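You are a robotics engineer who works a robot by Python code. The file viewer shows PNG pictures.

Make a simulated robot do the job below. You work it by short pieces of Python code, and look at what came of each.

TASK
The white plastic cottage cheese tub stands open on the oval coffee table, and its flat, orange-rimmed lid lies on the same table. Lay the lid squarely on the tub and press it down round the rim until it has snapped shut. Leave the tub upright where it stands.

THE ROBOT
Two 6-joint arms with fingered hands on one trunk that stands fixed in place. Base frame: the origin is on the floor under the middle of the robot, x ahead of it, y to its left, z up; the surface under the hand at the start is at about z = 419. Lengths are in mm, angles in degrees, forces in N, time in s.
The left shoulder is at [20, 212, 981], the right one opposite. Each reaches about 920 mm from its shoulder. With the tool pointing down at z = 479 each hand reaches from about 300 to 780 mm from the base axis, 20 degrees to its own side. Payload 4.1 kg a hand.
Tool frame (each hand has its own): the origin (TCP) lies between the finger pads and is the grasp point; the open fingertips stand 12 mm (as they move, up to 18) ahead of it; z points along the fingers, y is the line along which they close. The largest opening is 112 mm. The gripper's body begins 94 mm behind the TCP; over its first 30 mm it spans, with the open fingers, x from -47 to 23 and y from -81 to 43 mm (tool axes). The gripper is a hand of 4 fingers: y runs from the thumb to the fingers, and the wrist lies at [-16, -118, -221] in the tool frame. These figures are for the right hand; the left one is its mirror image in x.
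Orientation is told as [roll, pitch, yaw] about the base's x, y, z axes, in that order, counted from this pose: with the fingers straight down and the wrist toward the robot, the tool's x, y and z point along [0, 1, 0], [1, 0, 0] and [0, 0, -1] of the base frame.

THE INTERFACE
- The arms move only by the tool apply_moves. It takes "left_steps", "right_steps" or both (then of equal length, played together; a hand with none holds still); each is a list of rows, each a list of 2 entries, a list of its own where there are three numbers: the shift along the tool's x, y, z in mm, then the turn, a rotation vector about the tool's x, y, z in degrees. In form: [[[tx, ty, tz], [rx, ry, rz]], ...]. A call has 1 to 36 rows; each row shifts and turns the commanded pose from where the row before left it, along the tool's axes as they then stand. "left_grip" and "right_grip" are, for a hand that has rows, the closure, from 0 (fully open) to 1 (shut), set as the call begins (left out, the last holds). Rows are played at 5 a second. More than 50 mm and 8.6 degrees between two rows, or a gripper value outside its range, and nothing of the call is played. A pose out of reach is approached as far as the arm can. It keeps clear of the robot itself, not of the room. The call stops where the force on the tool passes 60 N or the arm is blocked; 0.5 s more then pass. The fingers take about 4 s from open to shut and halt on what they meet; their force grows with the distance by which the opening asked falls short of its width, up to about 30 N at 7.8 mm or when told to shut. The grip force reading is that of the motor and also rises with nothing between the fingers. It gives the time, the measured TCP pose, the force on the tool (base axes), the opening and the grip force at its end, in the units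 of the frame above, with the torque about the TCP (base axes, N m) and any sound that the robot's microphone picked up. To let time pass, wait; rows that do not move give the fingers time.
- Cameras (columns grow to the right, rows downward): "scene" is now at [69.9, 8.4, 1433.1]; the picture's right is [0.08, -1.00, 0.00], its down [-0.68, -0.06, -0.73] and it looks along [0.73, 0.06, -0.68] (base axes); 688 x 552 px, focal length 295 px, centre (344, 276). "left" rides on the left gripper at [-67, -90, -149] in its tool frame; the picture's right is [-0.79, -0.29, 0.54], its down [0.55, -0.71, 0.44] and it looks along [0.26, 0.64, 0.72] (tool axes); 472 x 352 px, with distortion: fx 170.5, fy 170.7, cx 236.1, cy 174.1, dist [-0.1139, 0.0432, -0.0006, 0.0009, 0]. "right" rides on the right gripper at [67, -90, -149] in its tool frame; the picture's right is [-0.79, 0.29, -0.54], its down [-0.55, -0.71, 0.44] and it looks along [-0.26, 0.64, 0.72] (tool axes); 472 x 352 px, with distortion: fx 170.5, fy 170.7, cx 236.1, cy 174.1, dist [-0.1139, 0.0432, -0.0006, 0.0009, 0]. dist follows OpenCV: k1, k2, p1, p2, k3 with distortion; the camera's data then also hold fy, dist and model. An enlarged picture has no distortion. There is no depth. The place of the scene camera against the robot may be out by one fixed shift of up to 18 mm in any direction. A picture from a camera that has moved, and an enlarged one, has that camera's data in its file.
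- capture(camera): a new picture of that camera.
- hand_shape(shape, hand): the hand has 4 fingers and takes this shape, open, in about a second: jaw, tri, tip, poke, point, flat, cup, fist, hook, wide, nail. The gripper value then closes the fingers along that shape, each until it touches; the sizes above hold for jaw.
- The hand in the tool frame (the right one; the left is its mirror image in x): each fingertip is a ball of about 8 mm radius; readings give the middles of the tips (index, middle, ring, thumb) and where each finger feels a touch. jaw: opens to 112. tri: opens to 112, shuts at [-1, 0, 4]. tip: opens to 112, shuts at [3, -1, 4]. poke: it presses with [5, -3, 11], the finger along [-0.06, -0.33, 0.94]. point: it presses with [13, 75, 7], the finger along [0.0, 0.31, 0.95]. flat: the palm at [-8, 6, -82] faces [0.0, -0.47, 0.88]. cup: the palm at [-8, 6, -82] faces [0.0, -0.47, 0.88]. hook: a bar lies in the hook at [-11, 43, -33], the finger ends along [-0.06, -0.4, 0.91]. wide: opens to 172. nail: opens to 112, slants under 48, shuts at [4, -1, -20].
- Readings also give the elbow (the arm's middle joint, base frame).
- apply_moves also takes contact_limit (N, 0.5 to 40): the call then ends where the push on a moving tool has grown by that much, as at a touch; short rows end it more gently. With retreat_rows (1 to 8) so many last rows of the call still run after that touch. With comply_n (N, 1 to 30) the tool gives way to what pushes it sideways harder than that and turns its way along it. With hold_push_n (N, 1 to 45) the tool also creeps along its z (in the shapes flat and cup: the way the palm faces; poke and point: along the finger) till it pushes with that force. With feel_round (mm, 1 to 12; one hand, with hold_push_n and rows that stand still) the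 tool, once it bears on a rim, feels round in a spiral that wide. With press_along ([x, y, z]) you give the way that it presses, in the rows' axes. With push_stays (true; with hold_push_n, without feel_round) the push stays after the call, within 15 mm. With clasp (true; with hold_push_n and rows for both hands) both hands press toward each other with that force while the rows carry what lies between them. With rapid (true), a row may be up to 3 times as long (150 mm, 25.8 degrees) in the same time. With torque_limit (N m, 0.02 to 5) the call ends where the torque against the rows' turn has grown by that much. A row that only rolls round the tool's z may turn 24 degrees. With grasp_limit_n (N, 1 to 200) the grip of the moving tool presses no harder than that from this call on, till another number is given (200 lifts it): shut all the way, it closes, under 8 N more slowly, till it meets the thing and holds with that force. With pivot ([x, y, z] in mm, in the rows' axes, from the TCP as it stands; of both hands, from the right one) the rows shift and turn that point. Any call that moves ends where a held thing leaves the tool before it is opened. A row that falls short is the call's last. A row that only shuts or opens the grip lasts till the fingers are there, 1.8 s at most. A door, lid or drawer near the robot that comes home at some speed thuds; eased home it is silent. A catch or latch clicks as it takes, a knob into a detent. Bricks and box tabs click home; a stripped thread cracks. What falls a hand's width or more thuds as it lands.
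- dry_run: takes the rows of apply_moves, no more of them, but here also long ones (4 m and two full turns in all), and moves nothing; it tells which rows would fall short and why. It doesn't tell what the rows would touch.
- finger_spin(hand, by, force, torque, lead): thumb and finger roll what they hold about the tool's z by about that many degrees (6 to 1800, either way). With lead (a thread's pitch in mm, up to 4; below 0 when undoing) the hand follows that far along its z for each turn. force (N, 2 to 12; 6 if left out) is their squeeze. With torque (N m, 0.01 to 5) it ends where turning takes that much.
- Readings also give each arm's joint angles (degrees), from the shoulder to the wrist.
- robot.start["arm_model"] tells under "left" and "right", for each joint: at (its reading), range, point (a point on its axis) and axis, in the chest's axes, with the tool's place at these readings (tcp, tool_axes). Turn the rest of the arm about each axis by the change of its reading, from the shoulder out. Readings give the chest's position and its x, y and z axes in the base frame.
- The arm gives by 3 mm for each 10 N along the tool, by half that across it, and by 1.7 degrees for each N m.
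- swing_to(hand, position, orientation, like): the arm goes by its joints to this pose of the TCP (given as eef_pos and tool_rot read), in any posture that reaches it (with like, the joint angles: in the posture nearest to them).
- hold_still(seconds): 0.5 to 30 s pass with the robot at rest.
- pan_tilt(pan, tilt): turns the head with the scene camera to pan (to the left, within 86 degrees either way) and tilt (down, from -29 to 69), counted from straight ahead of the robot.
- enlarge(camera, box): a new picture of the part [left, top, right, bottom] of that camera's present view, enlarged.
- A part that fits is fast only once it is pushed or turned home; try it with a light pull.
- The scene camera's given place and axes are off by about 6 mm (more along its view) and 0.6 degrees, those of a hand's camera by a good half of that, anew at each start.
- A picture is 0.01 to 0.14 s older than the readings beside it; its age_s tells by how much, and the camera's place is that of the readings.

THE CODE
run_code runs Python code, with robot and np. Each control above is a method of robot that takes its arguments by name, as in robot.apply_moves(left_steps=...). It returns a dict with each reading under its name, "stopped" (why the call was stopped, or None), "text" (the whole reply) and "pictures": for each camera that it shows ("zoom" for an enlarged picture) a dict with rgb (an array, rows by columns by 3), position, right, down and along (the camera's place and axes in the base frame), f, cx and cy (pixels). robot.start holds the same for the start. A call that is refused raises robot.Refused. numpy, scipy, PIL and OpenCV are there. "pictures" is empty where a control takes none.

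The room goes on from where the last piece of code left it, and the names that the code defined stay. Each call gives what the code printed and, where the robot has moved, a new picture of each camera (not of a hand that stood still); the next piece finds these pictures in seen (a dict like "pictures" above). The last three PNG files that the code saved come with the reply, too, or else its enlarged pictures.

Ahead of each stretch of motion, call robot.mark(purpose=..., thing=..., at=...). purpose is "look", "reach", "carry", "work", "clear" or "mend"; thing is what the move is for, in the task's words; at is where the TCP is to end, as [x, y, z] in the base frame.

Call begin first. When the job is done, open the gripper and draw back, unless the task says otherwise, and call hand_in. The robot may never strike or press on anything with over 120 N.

Request:
begin()

```text
The code runs in /workdir/runs/start0.
t: 0.0
left_eef_pos: [480.9, 212.1, 702.1]
left_tool_rot: [-0.1, 0.0, 0.0]
left_force: [-0.5, 0.9, -1.1]
left_moment: [0.03, -0.02, 0.06]
left_opening: 111.4
left_finger_force: 0.0
left_shape: jaw
left_fingertips: [[-12.4, 62.8, 4.7], [10.4, 64.3, 4.3], [33.9, 63.7, -0.4], [0.3, -64.2, 2.0]]
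left_joint angles: [-2.7, 46.6, 0.0, 124.5, 32.9, -33.7, -38.5]
left_elbow: [315.8, 279.0, 1200.7]
right_eef_pos: [454.6, -209.4, 729.2]
right_tool_rot: [0.0, 0.0, 0.0]
right_force: [0.2, -0.5, 0.1]
right_moment: [0.01, 0.01, 0.0]
right_opening: 111.7
right_finger_force: 0.1
right_shape: jaw
right_fingertips: [[13.0, 62.7, 3.9], [-11.4, 64.4, 3.7], [-34.5, 64.1, 0.4], [-0.1, -63.6, 2.1]]
right_joint angles: [-5.0, 41.5, 0.0, 130.4, 35.0, -34.5, -38.3]
right_elbow: [293.2, -277.9, 1229.3]
chest position: [-0.4, 0.1, 980.1]
chest axes: [[1.0, 0.0, 0.0], [0.0, 1.0, 0.0], [0.0, 0.0, 1.0]]
head pan, tilt: [4.8, 43.1]
at 0 s; pictures: scene, right, left
```

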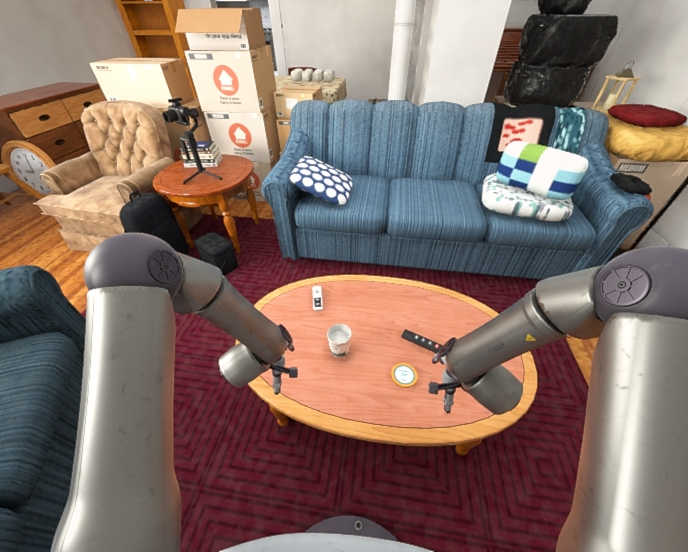

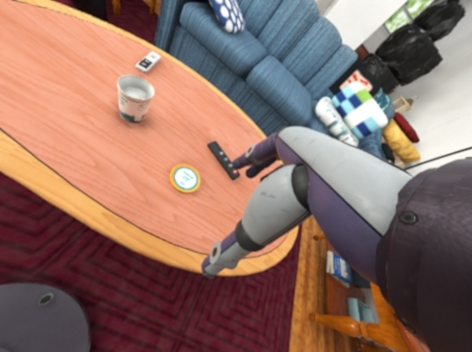

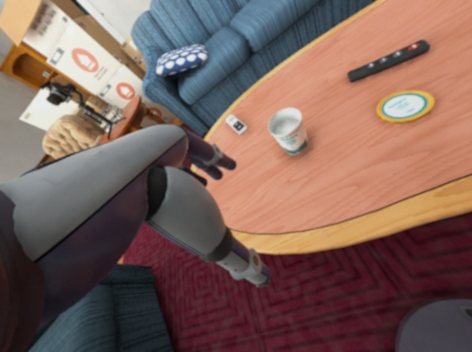

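```python
from PIL import Image
import pickle
print(robot.start.keys())
for k,v in robot.start['pictures'].items():
    print(k,{a:b for a,b in v.items() if a!='rgb'})
z1=robot.enlarge(camera='scene',box=[310,310,370,370])
z2=robot.enlarge(camera='scene',box=[375,345,435,405])
for z in (z1,z2):
    print(z['text']); print({a:(b if a!='rgb' else b.shape) for a,b in z['pictures']['zoom'].items()})
print(robot.start['arm_model'])
```

```text
dict_keys(['stopped', 'text', 't', 'left_eef_pos', 'left_tool_rot', 'left_force', 'left_moment', 'left_opening', 'left_finger_force', 'left_shape', 'left_fingertips', 'left_joint angles', 'left_elbow', 'right_eef_pos', 'right_tool_rot', 'right_force', 'right_moment', 'right_opening', 'right_finger_force', 'right_shape', 'right_fingertips', 'right_joint angles', 'right_elbow', 'chest position', 'chest axes', 'head pan, tilt', 'pictures', 'arm_model'])
scene {'position': array([  69.9,    8.4, 1433.1]), 'right': array([ 0.084 , -0.9965,  0.    ]), 'down': array([-0.6803, -0.0574, -0.7306]), 'along': array([ 0.7281,  0.0614, -0.6828]), 'f': 294.6, 'cx': 344.0, 'cy': 276.0, 'age_s': 0.034}
right {'position': array([ 366.8, -142.5,  879.4]), 'right': array([ 0.2863, -0.7924,  0.5387]), 'down': array([-0.7112, -0.5525, -0.4346]), 'along': array([ 0.642 , -0.2587, -0.7217]), 'f': 170.5, 'cx': 236.1, 'cy': 174.1, 'fy': 170.7, 'dist': array([-0.1139,  0.0432, -0.0006,  0.0009,  0.    ]), 'model': 'radial', 'age_s': 0.028}
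left {'position': array([391.7, 146.2, 851.7]), 'right': array([-0.2878, -0.7928, -0.5372]), 'down': array([-0.7108,  0.5528, -0.4349]), 'along': array([ 0.6417,  0.2566, -0.7227]), 'f': 170.5, 'cx': 236.1, 'cy': 174.1, 'fy': 170.7, 'dist': array([-0.1139,  0.0432, -0.0006,  0.0009,  0.    ]), 'model': 'radial', 'age_s': 0.039}
9.20 times; it has an f, cx and cy of its own
{'position': array([  69.9,    8.4, 1433.1]), 'right': array([ 0.084 , -0.9965,  0.    ]), 'down': array([-0.6803, -0.0574, -0.7306]), 'along': array([ 0.7281,  0.0614, -0.6828]), 'f': 2710.2, 'cx': 380.8, 'cy': -312.8, 'age_s': 0.034, 'rgb': (552, 688, 3)}
9.20 times; it has an f, cx and cy of its own
{'position': array([  69.9,    8.4, 1433.1]), 'right': array([ 0.084 , -0.9965,  0.    ]), 'down': array([-0.6803, -0.0574, -0.7306]), 'along': array([ 0.7281,  0.0614, -0.6828]), 'f': 2710.2, 'cx': -217.2, 'cy': -634.8, 'age_s': 0.034, 'rgb': (552, 688, 3)}
{'left': {'at': [-2.71, 46.58, 0.0, 124.52, 32.95, -33.66, -38.51], 'range': [[-129.0, 129.0], [-84.0, 118.0], [0.0, 0.0], [2.0, 147.0], [-164.0, 164.0], [-115.0, 115.0], [-172.0, 172.0]], 'point': [[20.0, 156.6, -151.4], [20.0, 211.9, 0.0], [101.0, 234.6, 73.4], [315.0, 277.5, 220.3], [364.7, 246.7, 143.0], [363.2, 229.7, -57.2], [405.3, 229.7, -113.1]], 'axis': [[0.0, 0.3429, 0.9394], [0.0474, 0.9383, -0.3425], [0.0, 0.0, 0.0], [0.0474, 0.9383, -0.3425], [-0.1546, 0.3457, 0.9256], [-0.4969, 0.7825, -0.3752], [-0.6019, 0.0006, 0.7986]], 'slides': [False, False, False, False, False, False, False], 'tcp': [481.4, 213.0, -278.5], 'tool_axes': [[0.0003, 1.0, -0.0006], [1.0, -0.0003, 0.0001], [0.0001, -0.0006, -1.0]]}, 'right': {'at': [-4.97, 41.53, 0.0, 130.37, 35.0, -34.52, -38.27], 'range': [[-129.0, 129.0], [-84.0, 118.0], [0.0, 0.0], [2.0, 147.0], [-164.0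, 164.0], [-115.0, 115.0], [-172.0, 172.0]], 'point': [[20.0, -156.6, -151.4], [20.0, -211.9, 0.0], [93.8, -234.6, 80.7], [292.9, -276.9, 247.3], [341.4, -244.2, 170.0], [337.3, -226.3, -30.1], [379.4, -226.3, -86.0]], 'axis': [[0.0, 0.3429, -0.9394], [-0.0866, 0.9358, 0.3416], [0.0, 0.0, 0.0], [-0.0866, 0.9358, 0.3416], [0.1405, 0.3509, -0.9258], [0.4947, 0.7851, 0.3727], [0.6018, -0.0001, -0.7987]], 'slides': [False, False, False, False, False, False, False], 'tcp': [455.5, -209.9, -251.5], 'tool_axes': [[0.0001, 1.0, -0.0001], [1.0, -0.0001, 0.0], [0.0, -0.0001, -1.0]]}}
at 0 s; pictures: 002_zoom.png, 003_zoom.png
```

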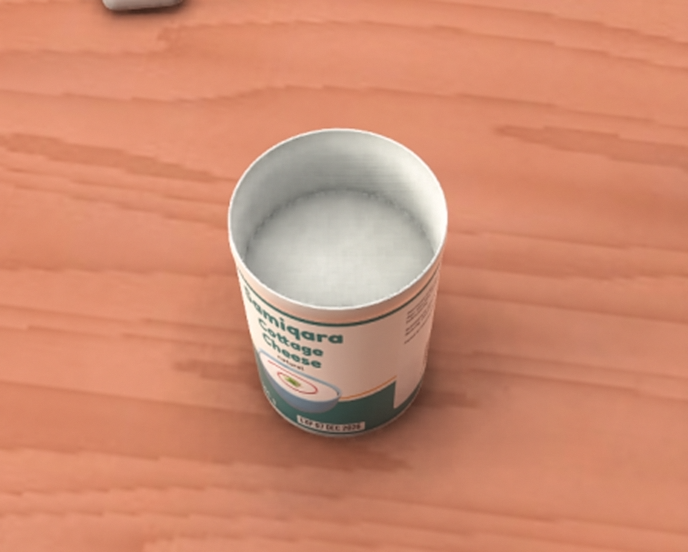

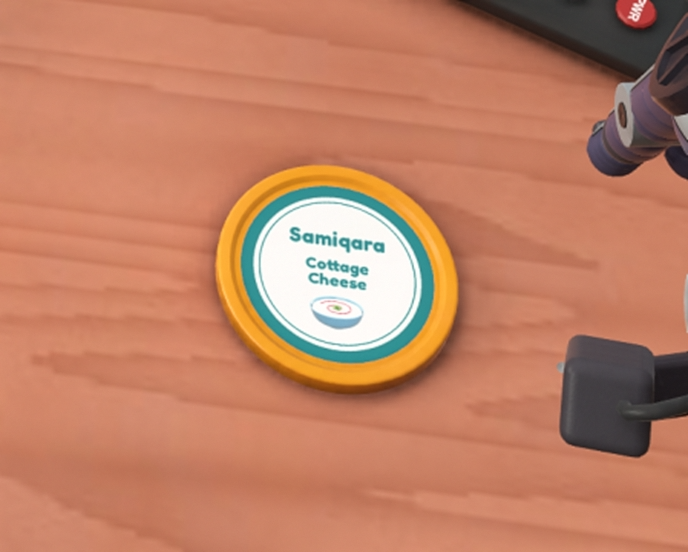

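```python
P={}
P['s_tub']=z1['pictures']['zoom']; P['s_lid']=z2['pictures']['zoom']
P['r_tub']=robot.enlarge(camera='right',box=[100,65,170,135])['pictures']['zoom']
P['r_lid']=robot.enlarge(camera='right',box=[155,150,215,210])['pictures']['zoom']
P['l_tub']=robot.enlarge(camera='left',box=[252,97,322,167])['pictures']['zoom']
P['l_lid']=robot.enlarge(camera='left',box=[365,70,445,140])['pictures']['zoom']
for k,v in P.items():
    Image.fromarray(v['rgb']).save(k+'.png'); print(k,v['rgb'].shape,v['f'],v['cx'],v['cy'],v['position'],v['along'])
```

```text
s_tub (552, 688, 3) 2710.2 380.8 -312.8 [  69.9    8.4 1433.1] [ 0.7281  0.0614 -0.6828]
s_lid (552, 688, 3) 2710.2 -217.2 -634.8 [  69.9    8.4 1433.1] [ 0.7281  0.0614 -0.6828]
r_tub (351, 472, 3) 769.5 721.2 531.0 [ 366.8 -142.5  879.4] [ 0.642  -0.2587 -0.7217]
r_lid (351, 472, 3) 968.6 533.6 140.5 [ 366.8 -142.5  879.4] [ 0.642  -0.2587 -0.7217]
l_tub (351, 472, 3) 814.4 -16.5 384.7 [391.7 146.2 851.7] [ 0.6417  0.2566 -0.7227]
l_lid (351, 472, 3) 790.3 -596.6 517.7 [391.7 146.2 851.7] [ 0.6417  0.2566 -0.7227]
at 0 s; pictures: r_lid.png, l_tub.png, l_lid.png
```

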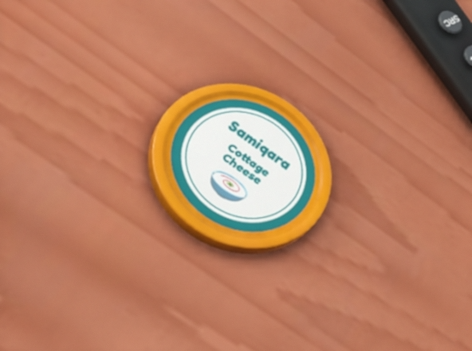

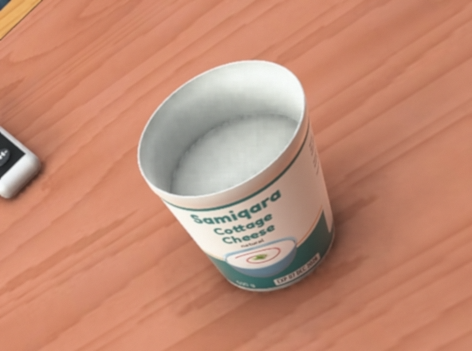

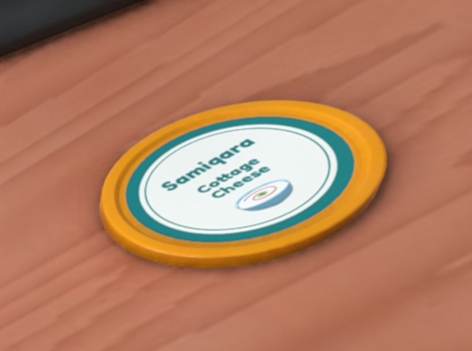

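View /workdir/runs/start0/r_tub.png

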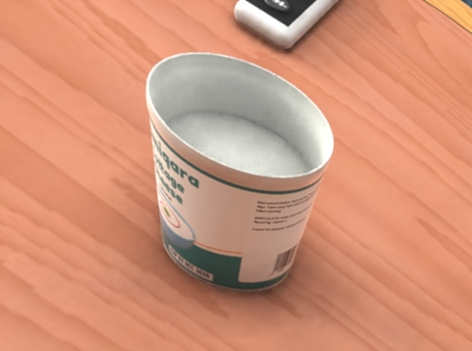

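```python
import cv2
from scipy.optimize import least_squares
from scipy import ndimage as ndi
def ray(c,uv):
    uv=np.atleast_2d(np.array(uv,float))
    if c.get('dist') is not None:
        K=np.array([[c['f'],0,c['cx']],[0,c.get('fy',c['f']),c['cy']],[0,0,1]])
        n=cv2.undistortPointsIter(uv.reshape(-1,1,2),K,np.array(c['dist']),None,None,(3,100,1e-9)).reshape(-1,2)
    else:
        n=np.c_[(uv[:,0]-c['cx'])/c['f'],(uv[:,1]-c['cy'])/c['f']]
    d=n[:,:1]*c['right']+n[:,1:]*c['down']+c['along']
    return d/np.linalg.norm(d,axis=1,keepdims=True)
def onz(c,uv,z):
    d=ray(c,uv); p=np.array(c['position']); return p+d*((z-p[2])/d[:,2:])
def proj(c,X):
    X=np.atleast_2d(X)-c['position']
    x=X@c['right']/(X@c['along']); y=X@c['down']/(X@c['along'])
    if c.get('dist') is not None:
        k1,k2,p1,p2,k3=c['dist']; r2=x*x+y*y; s=1+k1*r2+k2*r2*r2
        x,y=x*s+2*p1*x*y+p2*(r2+2*x*x), y*s+p1*(r2+2*y*y)+2*p2*x*y
    return np.c_[c['cx']+c['f']*x,c['cy']+c.get('fy',c['f'])*y]
def tri(cs,uvs):
    A=np.zeros((3,3));b=np.zeros(3)
    for c,uv in zip(cs,uvs):
        d=ray(c,uv)[0];M=np.eye(3)-np.outer(d,d);A+=M;b+=M@c['position']
    X=np.linalg.solve(A,b)
    return X,[np.linalg.norm(np.cross(X-c['position'],ray(c,uv)[0])) for c,uv in zip(cs,uvs)]
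def circ(p):
    A=np.c_[2*p[:,0],2*p[:,1],np.ones(len(p))];s=np.linalg.lstsq(A,(p[:,:2]**2).sum(1),rcond=None)[0]
    r=np.sqrt(s[2]+s[0]**2+s[1]**2)
    return s[0],s[1],r,np.std(np.hypot(p[:,0]-s[0],p[:,1]-s[1]))
def biggest(m):
    cs,_=cv2.findContours(m.astype(np.uint8),cv2.RETR_EXTERNAL,cv2.CHAIN_APPROX_NONE)
    return max(cs,key=cv2.contourArea)[:,0,:].astype(float)
def teal(c):
    a=c['rgb'].astype(int); return biggest((a[...,1]-a[...,0]>5)&(a[...,1]>70))
def orange(c):
    h=cv2.cvtColor(c['rgb'],cv2.COLOR_RGB2HSV); return biggest((h[...,0]>=13)&(h[...,0]<28)&(h[...,1]>165))
for k in ('s_lid','r_lid','l_lid'):
    for z in (420,425,430,435):
        print(k,z,np.round(circ(onz(P[k],teal(P[k]),z)),1),np.round(circ(onz(P[k],orange(P[k]),z)),1))
rim={'s_tub':[(228,218),(236,182),(260,153),(296,134),(338,128),(380,136),(416,157),(440,188),(447,220),(440,252),(414,285),(378,305),(338,311),(296,303),(260,282),(236,251)],
'r_tub':[(146,88),(152,69),(170,57),(196,53),(235,58),(275,75),(309,101),(328,127),(333,148),(324,169),(300,179),(268,179),(228,169),(190,149),(162,123),(150,103)],
'l_tub':[(138,158),(142,131),(162,101),(195,76),(230,63),(260,60),(288,70),(303,88),(306,110),(298,140),(276,166),(245,186),(212,196),(180,197),(155,189),(142,174)]}
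for k in rim:
    for z in (510,520,530,540):
        print(k,z,np.round(circ(onz(P[k],rim[k],z)),1))
```

```text
s_lid 420 [ 6.355e+02 -1.680e+02  3.830e+01  1.000e-01] [ 634.6 -167.4   48.7    0.8]
s_lid 425 [ 6.327e+02 -1.672e+02  3.810e+01  1.000e-01] [ 631.8 -166.5   48.5    0.8]
s_lid 430 [ 6.299e+02 -1.663e+02  3.790e+01  1.000e-01] [ 629.  -165.6   48.3    0.8]
s_lid 435 [ 6.271e+02 -1.654e+02  3.770e+01  1.000e-01] [ 626.3 -164.8   48.     0.7]
r_lid 420 [ 6.448e+02 -1.610e+02  3.820e+01  2.000e-01] [ 6.442e+02 -1.607e+02  4.880e+01  5.000e-01]
r_lid 425 [ 6.418e+02 -1.608e+02  3.780e+01  2.000e-01] [ 6.411e+02 -1.605e+02  4.820e+01  5.000e-01]
r_lid 430 [ 6.388e+02 -1.606e+02  3.740e+01  2.000e-01] [ 6.381e+02 -1.603e+02  4.770e+01  5.000e-01]
r_lid 435 [ 6.357e+02 -1.604e+02  3.700e+01  2.000e-01] [ 6.351e+02 -1.601e+02  4.720e+01  5.000e-01]
l_lid 420 [ 6.451e+02 -1.729e+02  3.900e+01  2.000e-01] [ 644.  -171.    51.     1.1]
l_lid 425 [ 6.421e+02 -1.692e+02  3.850e+01  2.000e-01] [ 641.1 -167.3   50.4    1.1]
l_lid 430 [ 6.392e+02 -1.655e+02  3.810e+01  2.000e-01] [ 638.2 -163.6   49.8    1.1]
l_lid 435 [ 6.363e+02 -1.618e+02  3.760e+01  2.000e-01] [ 635.3 -159.9   49.2    1.1]
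s_tub 510 [7.34e+02 8.24e+01 4.54e+01 6.00e-01]
s_tub 520 [7.268e+02 8.160e+01 4.490e+01 6.000e-01]
s_tub 530 [7.197e+02 8.080e+01 4.440e+01 6.000e-01]
s_tub 540 [7.125e+02 8.000e+01 4.390e+01 6.000e-01]
r_tub 510 [7.488e+02 9.580e+01 4.680e+01 7.000e-01]
r_tub 520 [7.385e+02 8.930e+01 4.550e+01 7.000e-01]
r_tub 530 [7.281e+02 8.290e+01 4.430e+01 7.000e-01]
r_tub 540 [7.178e+02 7.640e+01 4.300e+01 7.000e-01]
l_tub 510 [753.2  79.   48.7   0.9]
l_tub 520 [742.7  80.9  47.3   0.9]
l_tub 530 [732.1  82.9  45.9   0.9]
l_tub 540 [721.5  84.9  44.4   0.8]
at 0 s; pictures: none, as the robot has not moved
```

```python
np.set_printoptions(suppress=True,precision=2,linewidth=160)
P['l_lid2']=robot.enlarge(camera='left',box=[372,84,440,130])['pictures']['zoom']
P['r_lid2']=robot.enlarge(camera='right',box=[165,160,205,198])['pictures']['zoom']
P['s_lid2']=robot.enlarge(camera='scene',box=[388,359,420,391])['pictures']['zoom']
for k in ('l_lid2','r_lid2','s_lid2'):
    im=Image.fromarray(P[k]['rgb']); s=2 if k[0]!='s' else 1
    im.resize((im.width*s,im.height*s),Image.LANCZOS).save(k+'.png')
```

```text
at 0 s; pictures: l_lid2.png, r_lid2.png, s_lid2.png
```

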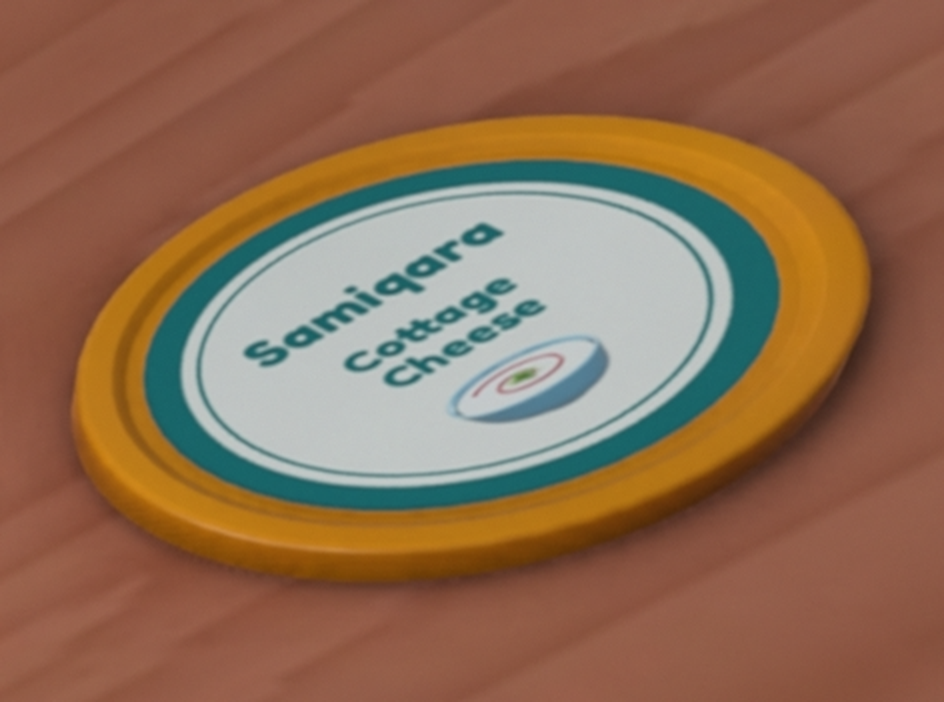

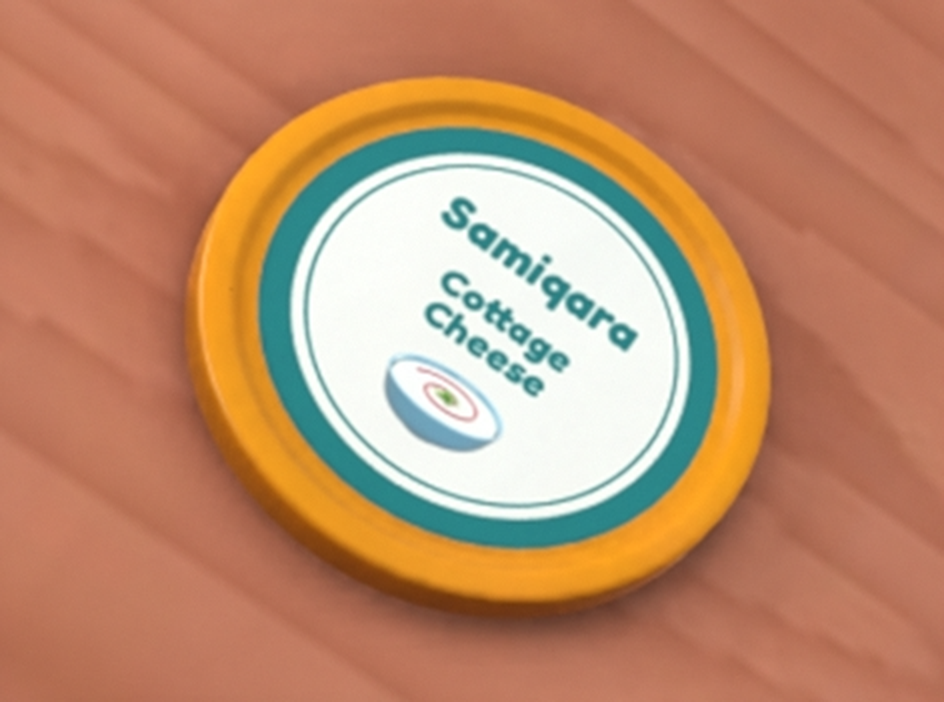

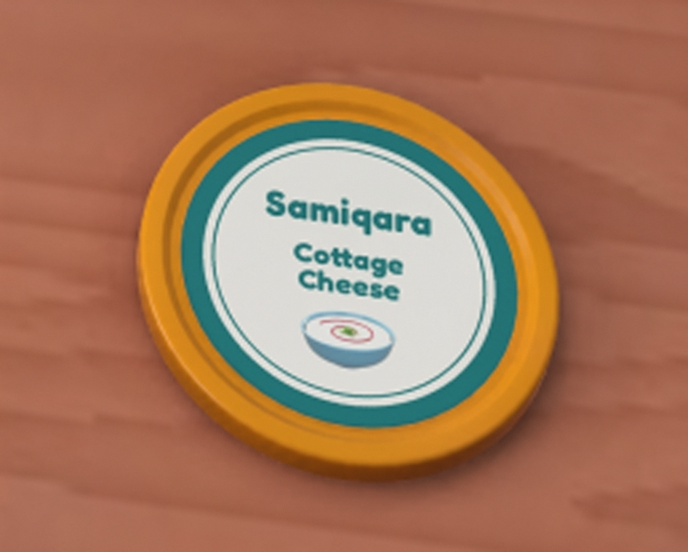

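```python
from scipy.spatial.transform import Rotation as Rot, Slerp
th=np.linspace(0,2*np.pi,180)
def ring(x,y,z,r): return np.c_[x+r*np.cos(th),y+r*np.sin(th),np.full_like(th,z)]
def overlay(c,curves,name,s=2,pts=[]):
    im=cv2.resize(c['rgb'],None,fx=s,fy=s,interpolation=cv2.INTER_CUBIC)
    cols=[(255,0,0),(0,0,255),(0,255,0),(255,0,255),(0,255,255)]
    for i,X in enumerate(curves):
        uv=(proj(c,X)+.5)*s-.5
        for u in uv: cv2.circle(im,(int(round(u[0])),int(round(u[1]))),1,cols[i%5],-1)
    for X in pts:
        u=(proj(c,X)[0]+.5)*s-.5; cv2.drawMarker(im,(int(round(u[0])),int(round(u[1]))),(0,255,0),0,12,1)
    Image.fromarray(im).save(name)
for k in ('l_lid2','r_lid2'):
    x,y,r,_=circ(onz(P[k],teal(P[k]),426)); print(x,y,r)
    overlay(P[k],[ring(x,y,427.5,r*47.6/38),ring(x,y,420,r*48/38)],k+'.png')
R0=np.array([[0,1,0],[1,0,0],[0,0,-1.]]).T
def Rof(rpy): return Rot.from_euler('xyz',rpy,degrees=True).as_matrix()@R0
def rows_from(p0,Rm0,poses):
    rows=[];p=np.array(p0,float);Rm=Rm0
    for q,Rq in poses:
        rows.append([list(map(float,Rm.T@(q-p))),list(map(float,Rot.from_matrix(Rm.T@Rq).as_rotvec(degrees=True)))]);p=np.array(q,float);Rm=Rq
    return rows
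st=robot.start
for yaw in (0,20,35):
    r=robot.dry_run(right_steps=rows_from(st['right_eef_pos'],Rof(st['right_tool_rot']),[(np.array(p,float),Rof([0,0,yaw])) for p in ([640,-163,480],[640,-163,432],[640,-163,560],[730,83,570],[730,83,535])]))
    print(yaw,r['text'])
```

```text
641.4581898105572 -168.4296064977774 38.64394480644388
641.367972175084 -160.86453080124284 37.87826186488216
0 right hand would fall short: row 4, 5 (row 4: joint 3 at its end (1 is at the shoulder); short by 35.0 mm and 0.0 degrees; no clear posture reaches the last pose from here)
right fingertips at the last pose, as now bent (base frame): [[794.0, 95.0, 531.0], [795.0, 72.0, 531.0], [795.0, 49.0, 535.0], [667.0, 83.0, 533.0]]
20 right hand would fall short: row 3, 4, 5 (row 3: the arm can't take that pose from this posture; short by 14.0 mm and 0.0 degrees; no clear posture reaches the last pose from here)
right fingertips at the last pose, as now bent (base frame): [[786.0, 115.0, 531.0], [795.0, 94.0, 531.0], [803.0, 72.0, 535.0], [671.0, 61.0, 533.0]]
35 right hand would fall short: row 4, 5 (row 4: the arm is stretched; short by 40.0 mm and 0.0 degrees; no clear posture reaches the last pose from here)
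right fingertips at the last pose, as now bent (base frame): [[776.0, 128.0, 531.0], [790.0, 110.0, 531.0], [803.0, 91.0, 535.0], [678.0, 46.0, 533.0]]
at 0 s; pictures: scene, l_lid2.png, r_lid2.png
```

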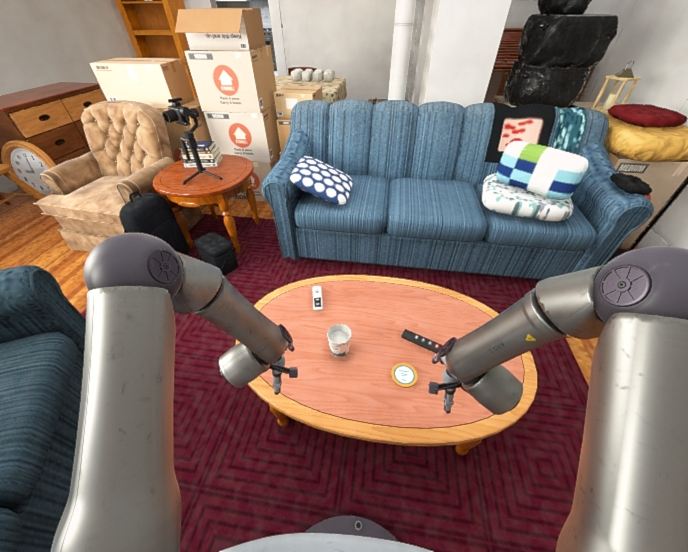

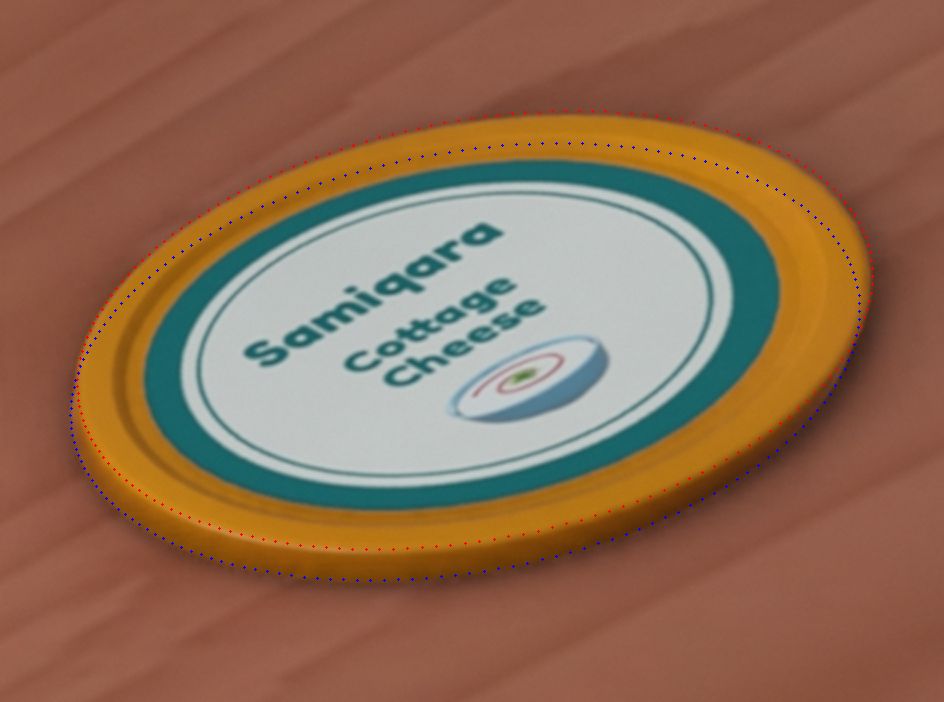

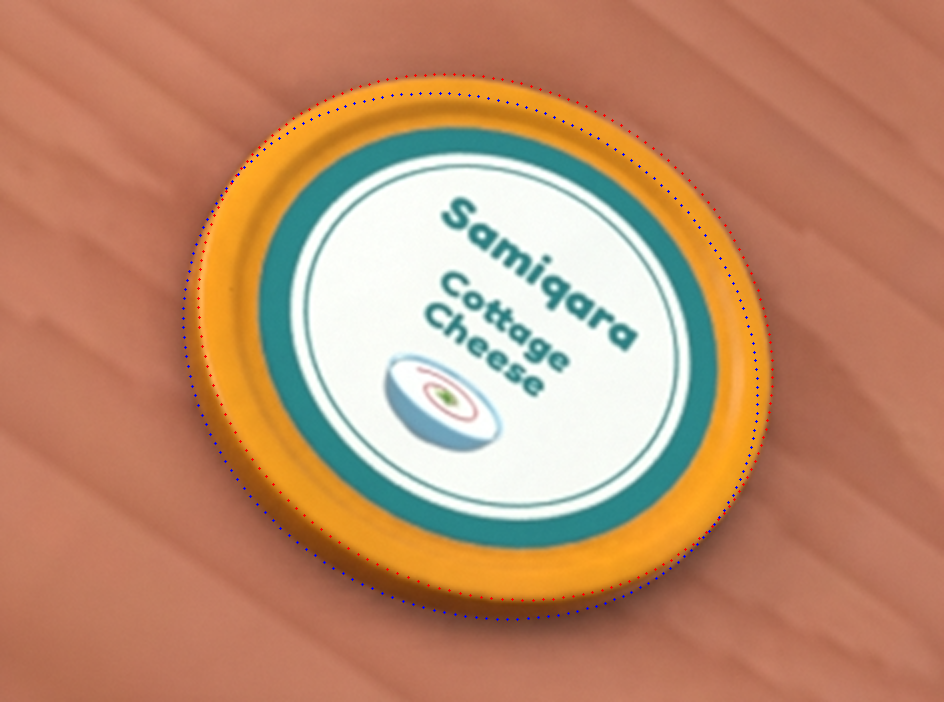

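```python
AM=robot.start['arm_model']; CH=np.array(st['chest position'])
def fk(h,q,full=False):
    m=AM[h]; Rr=np.eye(3); t=np.zeros(3); pts=[]
    for i in range(7):
        a=np.array(m['axis'][i]); p=np.array(m['point'][i])
        pts.append(Rr@p+t+CH)
        if np.linalg.norm(a)<.5: continue
        Ri=Rot.from_rotvec(a/np.linalg.norm(a)*np.radians(q[i]-m['at'][i])).as_matrix()
        t=Rr@(p-Ri@p)+t; Rr=Rr@Ri
    out=(Rr@np.array(m['tcp'])+t+CH, Rr@np.array(m['tool_axes']).T)
    return out+(pts,) if full else out
idx=[0,1,3,4,5,6]
def ik(h,p,Rm,q0=None):
    m=AM[h]; q0=np.array(m['at'] if q0 is None else q0,float); rg=np.array(m['range'])[idx]
    def f(x):
        q=np.zeros(7);q[idx]=x;a,b=fk(h,q)
        return np.r_[a-p,1000*Rot.from_matrix(b.T@Rm).as_rotvec()]
    s=least_squares(f,np.clip(q0[idx],rg[:,0]+.01,rg[:,1]-.01),bounds=(rg[:,0],rg[:,1]),max_nfev=60)
    q=np.zeros(7);q[idx]=s.x
    return q,np.linalg.norm(s.fun)
import time
t0=time.time()
for roll in (-30,-15,0,15,30):
    for yaw in (-30,-10,10,30,50,70):
        out=[]
        for q0 in ([-20,100,0,30,90,-30,-90],[-20,100,0,30,-90,30,90],[-20,100,0,30,0,30,0]):
            q,e=ik('right',np.array([730,83,540.]),Rof([roll,0,yaw]),q0); out.append((round(e,1),np.round(q)))
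        print(roll,yaw,*out)
print(time.time()-t0)
```

```text
-30 -30 (np.float64(163.4), array([ -24.,  111.,    0.,    2.,  115.,  -81., -121.])) (np.float64(149.3), array([-29., 112.,   0.,  24., -67.,  75.,  82.])) (np.float64(149.3), array([-29., 112.,   0.,  24., -67.,  75.,  82.]))
-30 -10 (np.float64(114.7), array([ -24.,  112.,    0.,    2.,  113.,  -67., -133.])) (np.float64(99.9), array([-28., 113.,   0.,  25., -76.,  62.,  72.])) (np.float64(99.9), array([-28., 113.,   0.,  25., -76.,  62.,  72.]))
-30 10 (np.float64(68.5), array([ -22.,  113.,    0.,    2.,  114.,  -51., -148.])) (np.float64(53.3), array([-25., 113.,   0.,  25., -85.,  48.,  62.])) (np.float64(53.3), array([-25., 113.,   0.,  25., -85.,  48.,  62.]))
-30 30 (np.float64(31.1), array([ -18.,  114.,    0.,    2.,  122.,  -35., -171.])) (np.float64(15.8), array([-21., 114.,   0.,  25., -91.,  31.,  51.])) (np.float64(15.8), array([-21., 114.,   0.,  25., -91.,  31.,  51.]))
-30 50 (np.float64(31.5), array([ -14.,  101.,    0.,   31.,  113.,  -14., -172.])) (np.float64(0.0), array([ -14.,  107.,    0.,   37., -118.,   14.,   60.])) (np.float64(1.3), array([-19., 118.,   0.,  12., -63.,  18.,   7.]))
-30 70 (np.float64(0.0), array([-15., 105.,   0.,  39., -58.,  -1., -14.])) (np.float64(0.0), array([  -6.,  112.,    0.,   16., -158.,  -16.,   80.])) (np.float64(0.0), array([-15., 105.,   0.,  39., -58.,  -1., -14.]))
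-15 -30 (np.float64(113.1), array([ -22.,  111.,    0.,    2.,  120.,  -69., -115.])) (np.float64(99.1), array([-27., 111.,   0.,  25., -67.,  63.,  90.])) (np.float64(99.1), array([-27., 111.,   0.,  25., -67.,  63.,  90.]))
-15 -10 (np.float64(75.3), array([ -20.,  111.,    0.,    2.,  121.,  -56., -131.])) (np.float64(60.7), array([-25., 111.,   0.,  25., -73.,  50.,  77.])) (np.float64(60.7), array([-25., 111.,   0.,  25., -73.,  50.,  77.]))
-15 10 (np.float64(45.0), array([ -17.,  111.,    0.,    3.,  129.,  -42., -154.])) (np.float64(30.3), array([-22., 111.,   0.,  26., -76.,  36.,  61.])) (np.float64(30.3), array([-22., 111.,   0.,  26., -76.,  36.,  61.]))
-15 30 (np.float64(35.9), array([ -13.,  104.,    0.,   22.,  135.,  -24., -172.])) (np.float64(13.4), array([-19., 109.,   0.,  27., -69.,  22.,  38.])) (np.float64(13.4), array([-19., 109.,   0.,  27., -69.,  22.,  38.]))
-15 50 (np.float64(91.4), array([ -11.,   92.,    0.,   51.,  121.,   -5., -172.])) (np.float64(21.1), array([-16., 102.,   0.,  42., -61.,   7.,  14.])) (np.float64(18.7), array([-19., 108.,   0.,  20., -23.,  20., -23.]))
-15 70 (np.float64(37.9), array([-16., 108.,   0.,  11.,   8.,  35., -69.])) (np.float64(33.8), array([  -4.,  107.,    0.,   18., -160.,  -30.,   90.])) (np.float64(37.9), array([-16., 108.,   0.,  11.,   8.,  35., -69.]))
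0 -30 (np.float64(65.6), array([ -19.,  111.,    0.,    2.,  124.,  -56., -109.])) (np.float64(51.3), array([-24., 111.,   0.,  25., -70.,  50.,  99.])) (np.float64(51.3), array([-24., 111.,   0.,  25., -70.,  50.,  99.]))
0 -10 (np.float64(40.7), array([ -15.,  111.,    0.,    3.,  132.,  -43., -132.])) (np.float64(26.4), array([-21., 110.,   0.,  26., -71.,  36.,  81.])) (np.float64(26.4), array([-21., 110.,   0.,  26., -71.,  36.,  81.]))
0 10 (np.float64(28.6), array([ -10.,  110.,    0.,    6.,  149.,  -33., -164.])) (np.float64(16.1), array([-18., 108.,   0.,  27., -62.,  24.,  55.])) (np.float64(16.1), array([-18., 108.,   0.,  27., -62.,  24.,  55.]))
0 30 (np.float64(82.2), array([ -10.,   94.,    0.,   46.,  144.,  -10., -172.])) (np.float64(26.4), array([-18., 108.,   0.,  20., -22.,  24.,   0.])) (np.float64(26.4), array([-18., 108.,   0.,  20., -22.,  24.,   0.]))
0 50 (np.float64(49.5), array([-15., 107.,   0.,  12.,   5.,  36., -42.])) (np.float64(47.2), array([  -3.,  105.,    0.,   21., -164.,  -31.,  117.])) (np.float64(49.5), array([-15., 107.,   0.,  12.,   5.,  36., -42.]))
0 70 (np.float64(81.0), array([-13., 106.,   0.,   9.,  15.,  49., -67.])) (np.float64(75.9), array([  -2.,  105.,    0.,   18., -159.,  -45.,   97.])) (np.float64(81.0), array([-13., 106.,   0.,   9.,  15.,  49., -67.]))
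15 -30 (np.float64(24.7), array([ -15.,  112.,    0.,    3.,  128.,  -41., -104.])) (np.float64(9.8), array([-20., 112.,   0.,  26., -78.,  36., 112.])) (np.float64(9.8), array([-20., 112.,   0.,  26., -78.,  36., 112.]))
15 -10 (np.float64(13.9), array([  -9.,  111.,    0.,    5.,  147.,  -29., -138.])) (np.float64(0.2), array([-16., 110.,   0.,  27., -72.,  21.,  88.])) (np.float64(0.2), array([-16., 110.,   0.,  27., -72.,  21.,  88.]))
15 10 (np.float64(45.5), array([  -6.,   99.,    0.,   35.,  164.,  -12., -170.])) (np.float64(17.7), array([-13., 102.,   0.,  42., -67.,   6.,  67.])) (np.float64(16.0), array([-16., 108.,   0.,  20., -23.,  19.,  24.]))
15 30 (np.float64(46.1), array([-13., 108.,   0.,  11.,   8.,  34., -22.])) (np.float64(41.9), array([  -2.,  107.,    0.,   19., -160.,  -30.,  137.])) (np.float64(46.1), array([-13., 108.,   0.,  11.,   8.,  34., -22.]))
15 50 (np.float64(84.7), array([-11., 106.,   0.,   9.,  18.,  49., -46.])) (np.float64(78.6), array([  -0.,  106.,    0.,   19., -155.,  -43.,  116.])) (np.float64(84.7), array([-11., 106.,   0.,   9.,  18.,  49., -46.]))
15 70 (np.float64(128.5), array([-11., 105.,   0.,   8.,  21.,  62., -63.])) (np.float64(122.5), array([  -0.,  105.,    0.,   18., -156.,  -57.,  102.])) (np.float64(128.5), array([-11., 105.,   0.,   8.,  21.,  62., -63.]))
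30 -30 (np.float64(0.0), array([-12., 108.,   0.,  16., 117., -22., -84.])) (np.float64(18.8), array([-15., 118.,   0.,  16., -86.,  22., 124.])) (np.float64(0.0), array([-12., 108.,   0.,  16., 117., -22., -84.]))
30 -10 (np.float64(13.2), array([  -4.,  103.,    0.,   33.,  164.,   -3., -148.])) (np.float64(1.7), array([  -4.,  105.,    0.,   34., -156.,    1.,  172.])) (np.float64(4.4), array([-15., 118.,   0.,   6., -27.,  17.,  50.]))
30 10 (np.float64(25.4), array([-11., 110.,   0.,   9.,  16.,  27.,  -7.])) (np.float64(16.6), array([  -1.,  108.,    0.,   27., -133.,  -18.,  133.])) (np.float64(25.4), array([-11., 110.,   0.,   9.,  16.,  27.,  -7.]))
30 30 (np.float64(70.3), array([ -8., 108.,   0.,   7.,  27.,  45., -31.])) (np.float64(61.2), array([   2.,  107.,    0.,   23., -141.,  -37.,  126.])) (np.float64(70.3), array([ -8., 108.,   0.,   7.,  27.,  45., -31.]))
30 50 (np.float64(123.1), array([ -7., 106.,   0.,   7.,  29.,  60., -46.])) (np.float64(114.9), array([   3.,  106.,    0.,   21., -147.,  -53.,  117.])) (np.float64(123.1), array([ -7., 106.,   0.,   7.,  29.,  60., -46.]))
30 70 (np.float64(177.3), array([ -8., 105.,   0.,   7.,  27.,  74., -58.])) (np.float64(170.3), array([   2.,  105.,    0.,   19., -153.,  -68.,  108.])) (np.float64(177.3), array([ -8., 105.,   0.,   7.,  27.,  74., -58.]))
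1.7185018062591553
at 0 s; pictures: none, as the robot has not moved
```

```python
def Rt(yaw,phi=0,theta=0): return Rof([0,0,yaw])@Rot.from_euler('y',phi,degrees=True).as_matrix()@Rot.from_euler('x',theta,degrees=True).as_matrix()
seeds=([-20,100,0,30,120,-30,-120],[-20,100,0,40,-70,30,70],[-10,80,0,70,60,-30,-60])
def best(h,p,phi,theta,yaws):
    res=[]
    for sd in seeds[:2]:
        b=min(((ik(h,np.array(p,float),Rt(y,phi,theta),sd),y) for y in yaws),key=lambda t:round(t[0][1],1)-1e-4*t[0][0][3])
        res.append(f"err {b[0][1]:.1f} yaw {b[1]} q {np.round(b[0][0])}")
    return ' | '.join(res)
print('right tub')
for phi in (-30,-20,-10,0,10,15,20,25,30):
    print(phi,best('right',[730,83,545],phi,0,range(-40,80,10)))
for theta in (-3,-6,-9,-12):
    print('th',theta,best('right',[730,83,545],0,theta,range(-10,30,5)))
print('left lid')
for phi in (-30,-20,-10,0,10,20,30):
    print(phi,best('left',[641,-163,432],phi,0,range(-80,40,10)))
print('left tub')
for yaw in (-40,-30,-20,-10,0,10,20,30):
    print(yaw,best('left',[730,83,545],0,0,[yaw]))
```

```text
right tub
-30 err 1.0 yaw 70 q [-18. 111.   0.  14.  -4.  18. -65.] | err 0.0 yaw 70 q [-16. 104.   0.  39. -52.  -0. -19.]
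-20 err 14.4 yaw 60 q [-18. 109.   0.  16. -11.  22. -45.] | err 5.3 yaw 40 q [-19. 109.   0.  28. -70.  18.  29.]
-10 err 29.7 yaw 20 q [ -13.  109.    0.    7.  143.  -33. -172.] | err 14.5 yaw 30 q [-19. 108.   0.  27. -56.  20.  28.]
0 err 27.0 yaw 10 q [ -11.  110.    0.    6.  149.  -33. -165.] | err 14.7 yaw 10 q [-19. 108.   0.  27. -61.  24.  54.]
10 err 18.3 yaw 0 q [  -9.  110.    0.    7.  153.  -30. -155.] | err 6.2 yaw 0 q [-17. 108.   0.  27. -61.  21.  68.]
15 err 12.2 yaw -10 q [  -9.  111.    0.    5.  147.  -30. -138.] | err 0.0 yaw -10 q [-15. 106.   0.  34. -82.  20.  99.]
20 err 5.4 yaw -10 q [  -7.  111.    0.    7.  154.  -25. -143.] | err 0.0 yaw -20 q [ -14.  104.    0.   43. -105.   22.  131.]
25 err 0.0 yaw -10 q [  -5.  110.    0.   13.  162.  -18. -149.] | err 0.0 yaw -20 q [ -10.  102.    0.   47. -125.   18.  151.]
30 err 0.0 yaw 0 q [ -9. 104.   0.  38. -68.  -2.  81.] | err 0.0 yaw -40 q [ -15.  104.    0.   48. -117.   33.  166.]
th -3 err 18.0 yaw 15 q [  -9.  109.    0.    9.  153.  -27. -172.] | err 5.3 yaw 10 q [-18. 109.   0.  27. -70.  21.  63.]
th -6 err 10.0 yaw 15 q [  -9.  111.    0.    7.  152.  -24. -172.] | err 0.0 yaw 15 q [ -13.  105.    0.   38. -100.   14.   86.]
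th -9 err 3.0 yaw 15 q [  -9.  112.    0.    6.  151.  -21. -171.] | err 0.0 yaw 10 q [ -12.  104.    0.   42. -121.   18.  110.]
th -12 err 0.0 yaw 15 q [  -9.  108.    0.   15.  138.  -14. -157.] | err 0.0 yaw 10 q [ -11.  103.    0.   44. -135.   20.  123.]
left lid
-30 err 15.1 yaw 10 q [-12. 118.   0.  18. 113.  -7. -90.] | err 16.1 yaw -10 q [-14. 118.   0.  32. -48.  -7.  58.]
-20 err 18.3 yaw -20 q [-12. 118.   0.  32. -93.  -4.  87.] | err 8.8 yaw 10 q [ -15.  118.    0.   36. -128.   19.  149.]
-10 err 27.8 yaw -10 q [ -12.  118.    0.   15.  145.  -16. -149.] | err 13.7 yaw -10 q [ -16.  118.    0.   33. -110.   12.  110.]
0 err 33.9 yaw -20 q [ -15.  118.    0.   13.  141.  -20. -158.] | err 19.0 yaw -20 q [-19. 118.   0.  33. -99.  15.  88.]
10 err 27.6 yaw -60 q [-15. 114.   0.  38. -96.  -2.  44.] | err 18.6 yaw -40 q [ -18.  118.    0.   32. -103.   10.   69.]
20 err 13.8 yaw -70 q [-17. 118.   0.  32. -86.  -3.  21.] | err 13.8 yaw -70 q [-17. 118.   0.  32. -86.  -3.  21.]
30 err 19.0 yaw -80 q [-22. 118.   0.  21.  20.   8. -93.] | err 10.0 yaw -80 q [-21. 118.   0.  33. -40.  -6. -34.]
left tub
-40 err 7.6 yaw -40 q [ -3. 103.   0.  11.   6.  38. -47.] | err 4.3 yaw -40 q [   9.  103.    0.   17. -164.  -34.  115.]
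-30 err 12.1 yaw -30 q [  3.  89.   0.  59. -99.  -2.  61.] | err 12.1 yaw -30 q [  3.  89.   0.  59. -99.  -2.  61.]
-20 err 54.5 yaw -20 q [   4.   86.    0.   54.  141.   -5. -172.] | err 0.0 yaw -20 q [   3.   91.    0.   56. -113.    3.   83.]
-10 err 6.3 yaw -10 q [   4.   93.    0.   36.  148.  -15. -172.] | err 0.0 yaw -10 q [   2.   91.    0.   57. -121.   11.  100.]
0 err 0.0 yaw 0 q [   1.   95.    0.   30.  135.  -22. -150.] | err 0.0 yaw 0 q [  -0.   91.    0.   59. -117.   18.  106.]
10 err 0.0 yaw 10 q [  -1.   97.    0.   26.  126.  -29. -133.] | err 0.0 yaw 10 q [  -3.   92.    0.   58. -109.   25.  109.]
20 err 0.0 yaw 20 q [  -4.  100.    0.   19.  123.  -37. -123.] | err 0.0 yaw 20 q [  -6.   94.    0.   54. -100.   32.  110.]
30 err 3.7 yaw 30 q [  -5.  108.    0.    3.  126.  -48. -121.] | err 0.0 yaw 30 q [ -9.  98.   0.  47. -88.  39. 108.]
at 0 s; pictures: none, as the robot has not moved
```

```python
u=np.array([710,295,0.]);u/=np.linalg.norm(u)
for phi in (15,18,21,24):
    for yaw in (-30,-20,-10,0):
        q,e=ik('right',np.array([730,83,535.]),Rt(yaw,phi,-1),seeds[1])
        m=0;qq=q
        while e<.1 and m<60:
            qq,e2=ik('right',np.array([730,83,535.])+u*(m+2),Rt(yaw,phi,-1),qq)
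            if e2>.1:break
            m+=2
        print(phi,yaw,round(e,1),np.round(q),'margin',m)
print('lid')
for yaw in (-50,-40,-30,-20,-10):
    for z in (431,490,570):
        q,e=ik('right',np.array([641,-163,z*1.]),Rt(yaw,20,-1),[-10,100,0,50,-110,25,130]); print(yaw,z,round(e,1),np.round(q))
qp,e=ik('right',np.array([641,-163,490.]),Rt(-35,20,-1),[-10,100,0,50,-110,25,130])
q0=np.array(AM['right']['at'])
for s in np.linspace(0,1,9):
    p,Rm=fk('right',q0+(qp-q0)*s); print(np.round(p),np.round(Rot.from_matrix(Rm@R0.T).as_euler('xyz',degrees=True)))
r=robot.dry_run(right_steps=rows_from(st['right_eef_pos'],Rof(st['right_tool_rot']),[(np.array([730,83,535.]),Rt(-18,20,-1))]));print(r['text'])
```

```text
15 -30 10.5 [-20. 112.   0.  26. -80.  36. 114.] margin 0
15 -20 2.5 [-18. 112.   0.  26. -80.  28. 105.] margin 0
15 -10 0.0 [-15. 109.   0.  31. -83.  20.  99.] margin 0
15 0 2.5 [-15. 109.   0.  30. -67.  14.  75.] margin 0
18 -30 3.5 [-19. 113.   0.  25. -83.  33. 118.] margin 0
18 -20 0.0 [-15. 108.   0.  36. -97.  24. 122.] margin 2
18 -10 0.0 [ -12.  106.    0.   38. -101.   16.  117.] margin 4
18 0 0.8 [-13. 108.   0.  32. -69.  10.  78.] margin 0
21 -30 0.0 [-16. 109.   0.  36. -98.  30. 134.] margin 2
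21 -20 0.0 [ -13.  105.    0.   42. -110.   21.  136.] margin 8
21 -10 0.0 [ -10.  105.    0.   41. -115.   13.  131.] margin 8
21 0 0.0 [-13. 108.   0.  31. -61.   8.  72.] margin 0
24 -30 0.0 [ -14.  106.    0.   42. -111.   28.  147.] margin 8
24 -20 0.0 [ -11.  104.    0.   44. -122.   20.  148.] margin 14
24 -10 0.0 [  -8.  104.    0.   41. -128.   10.  144.] margin 12
24 0 0.0 [-12. 108.   0.  32. -57.   5.  69.] margin 0
lid
-50 431 42.8 [   9.  104.    0.   58. -136.   39.  172.]
-50 490 55.4 [   6.   94.    0.   70. -134.   41.  172.]
-50 570 57.1 [   3.   80.    0.   85. -130.   42.  172.]
-40 431 42.9 [  13.  102.    0.   60. -149.   34.  172.]
-40 490 52.8 [  10.   92.    0.   72. -146.   36.  172.]
-40 570 51.8 [   7.   78.    0.   87. -143.   38.  172.]
-30 431 45.8 [  15.  101.    0.   58. -160.   27.  172.]
-30 490 51.6 [  13.   90.    0.   72. -158.   30.  172.]
-30 570 47.3 [  10.   77.    0.   87. -155.   32.  172.]
-20 431 73.2 [  19.  118.    0.   16. -164.   -2.  165.]
-20 490 70.6 [  12.   89.    0.   70. -164.   24.  171.]
-20 570 54.7 [  10.   76.    0.   86. -164.   26.  172.]
-10 431 70.6 [  20.  118.    0.   14. -138.  -10.  131.]
-10 490 91.6 [  19.  118.    0.    2. -161.  -21.  155.]
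-10 570 100.8 [   9.   78.    0.   75. -164.   13.  165.]
[ 455. -210.  729.] [-0. -0. -0.]
[ 500. -158.  706.] [15.  2.  2.]
[ 521. -124.  679.] [25.  9.  4.]
[ 531. -110.  645.] [28. 18.  4.]
[ 542. -116.  604.] [25. 26. -1.]
[ 563. -134.  560.] [ 16.  28. -11.]
[ 597. -154.  522.] [  9.  23. -22.]
[ 641. -166.  496.] [  9.  11. -30.]
[ 684. -159.  487.] [ 18.  -0. -35.]
right hand would fall short: row 1 (row 1: joint 3 at its end (1 is at the shoulder); short by 9.0 mm and 1.0 degrees; another posture of the arm reaches the last pose)
right fingertips at the last pose, as now bent (base frame): [[795.0, 75.0, 536.0], [789.0, 54.0, 528.0], [782.0, 32.0, 524.0], [670.0, 103.0, 532.0]]
at 0 s; pictures: scene
```

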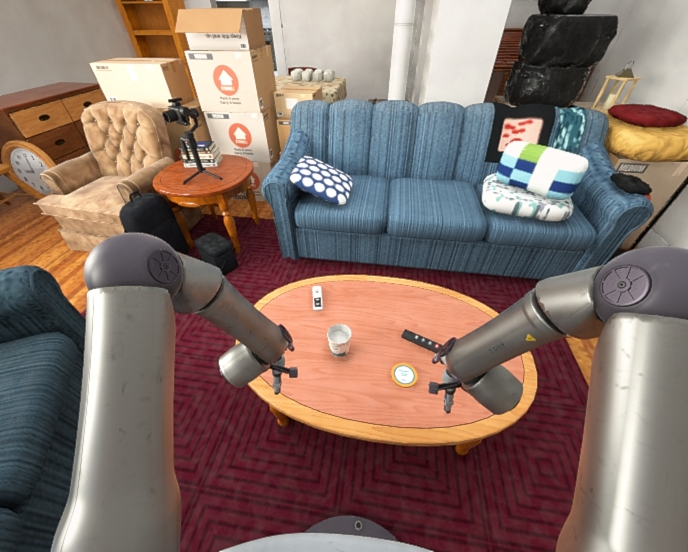

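```python
rng=np.random.default_rng(0)
def allik(h,p,Rm,n=14):
    sols=[]
    sds=[[0,90,0,60,a,b,-a+c] for a in (-130,-60,0,60,130) for b in (-30,30) for c in (0,)]
    for sd in sds:
        q,e=ik(h,np.array(p,float),Rm,sd)
        if e<.1 and all(np.abs(q-s).max()>2 for s in sols): sols.append(q)
    return sols
def margin(h,p,Rm,q):
    sh=np.array([20,212 if h=='left' else -212,0]);u=np.array(p,float)-sh;u[2]=0;u/=np.linalg.norm(u);m=0
    while m<40:
        q,e=ik(h,np.array(p)+u*(m+2),Rm,q)
        if e>.1:break
        m+=2
    return m
t0=time.time()
for phi,yaws in ((28,(-30,-20,-10)),(32,(-35,-25,-15)),(-25,(40,50,60)),(-30,(40,50,60,70)),(-35,(45,55,65,75,85))):
    for yaw in yaws:
        Rm=Rt(yaw,phi,-1)
        print(phi,yaw,'TUB',[(np.round(q)[idx].astype(int).tolist(),margin('right',[730,83,535],Rm,q)) for q in allik('right',[730,83,535],Rm)])
        print('      LID',[np.round(q)[idx].astype(int).tolist() for q in allik('right',[641,-163,431],Rt(yaw-18,phi,-1))])
for yaw in (-10,-5,0,5,10,20):
    Rm=Rt(yaw,0,-1)
    print('left',yaw,[(np.round(q)[idx].astype(int).tolist(),margin('left',[730,83,535],Rm,q)) for q in allik('left',[730,83,535],Rm)])
print(time.time()-t0)
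```

```text
28 -30 TUB [([-12, 105, 46, -124, 27, 161], 16), ([-12, 113, 7, 124, -26, -92], 0)]
      LID [[3, 100, 60, 42, -38, 0]]
28 -20 TUB [([-8, 104, 45, -137, 17, 163], 18), ([-8, 109, 15, 134, -17, -110], 2)]
      LID [[5, 98, 64, 27, -34, 4]]
28 -10 TUB [([-5, 105, 38, -148, 5, 164], 14)]
      LID [[8, 97, 66, 12, -31, 9]]
32 -35 TUB [([-14, 111, 13, 110, -26, -71], 4)]
      LID [[2, 101, 60, 40, -41, 8]]
32 -25 TUB [([-10, 108, 19, 116, -16, -86], 8)]
      LID [[5, 99, 64, 26, -39, 12]]
32 -15 TUB [([-4, 107, 22, 152, -6, -131], 6)]
      LID [[8, 98, 67, 11, -36, 15]]
-25 40 TUB []
      LID [[0, 99, 55, 42, -28, -86]]
-25 50 TUB [([-14, 108, 34, -100, 9, 45], 2), ([-18, 114, 20, -59, 14, 6], 2)]
      LID [[2, 97, 61, 25, -26, -78]]
-25 60 TUB []
      LID [[4, 96, 66, 6, -25, -69]]
-30 40 TUB []
      LID [[11, 99, 70, -162, 43, 108], [-1, 101, 55, 44, -33, -89]]
-30 50 TUB [([-13, 108, 36, -124, 13, 64], 6)]
      LID [[0, 99, 61, 27, -31, -81]]
-30 60 TUB [([-9, 107, 34, -143, 2, 73], 10), ([-19, 117, 8, -29, 16, -34], 10)]
      LID [[3, 97, 66, 10, -30, -75]]
-30 70 TUB [([-6, 113, 16, -153, -16, 75], 4), ([-14, 105, 38, -61, -2, -11], 4)]
      LID [[6, 96, 70, -7, -29, -68]]
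-35 45 TUB [([-15, 111, 33, -121, 21, 64], 4)]
      LID [[-2, 101, 57, 37, -37, -88]]
-35 55 TUB [([-11, 107, 38, -145, 13, 77], 12)]
      LID [[0, 99, 64, 20, -36, -82]]
-35 65 TUB []
      LID [[3, 98, 69, 4, -36, -76]]
-35 75 TUB [([-15, 104, 40, -42, -6, -36], 12), ([-17, 111, 15, 11, 15, -87], 0)]
      LID [[7, 96, 72, -12, -34, -72]]
-35 85 TUB [([-4, 114, 16, -135, -23, 43], 2), ([-7, 105, 39, -98, -15, 7], 2)]
      LID [[10, 95, 74, -29, -32, -66]]
left -10 [([3, 92, 56, -128, 10, 106], 28)]
left -5 [([2, 92, 57, -125, 14, 108], 30), ([3, 96, 31, 141, -17, -161], 14)]
left 0 [([0, 92, 58, -122, 18, 110], 30), ([1, 97, 29, 133, -20, -148], 18)]
left 5 [([-1, 93, 58, -118, 22, 111], 30), ([0, 97, 28, 127, -24, -138], 16)]
left 10 [([-2, 94, 57, -113, 25, 112], 28), ([-1, 98, 25, 124, -28, -131], 14)]
left 20 [([-5, 96, 53, -103, 32, 112], 22), ([-3, 102, 17, 122, -36, -122], 6)]
9.346628427505493
at 0 s; pictures: none, as the robot has not moved
```

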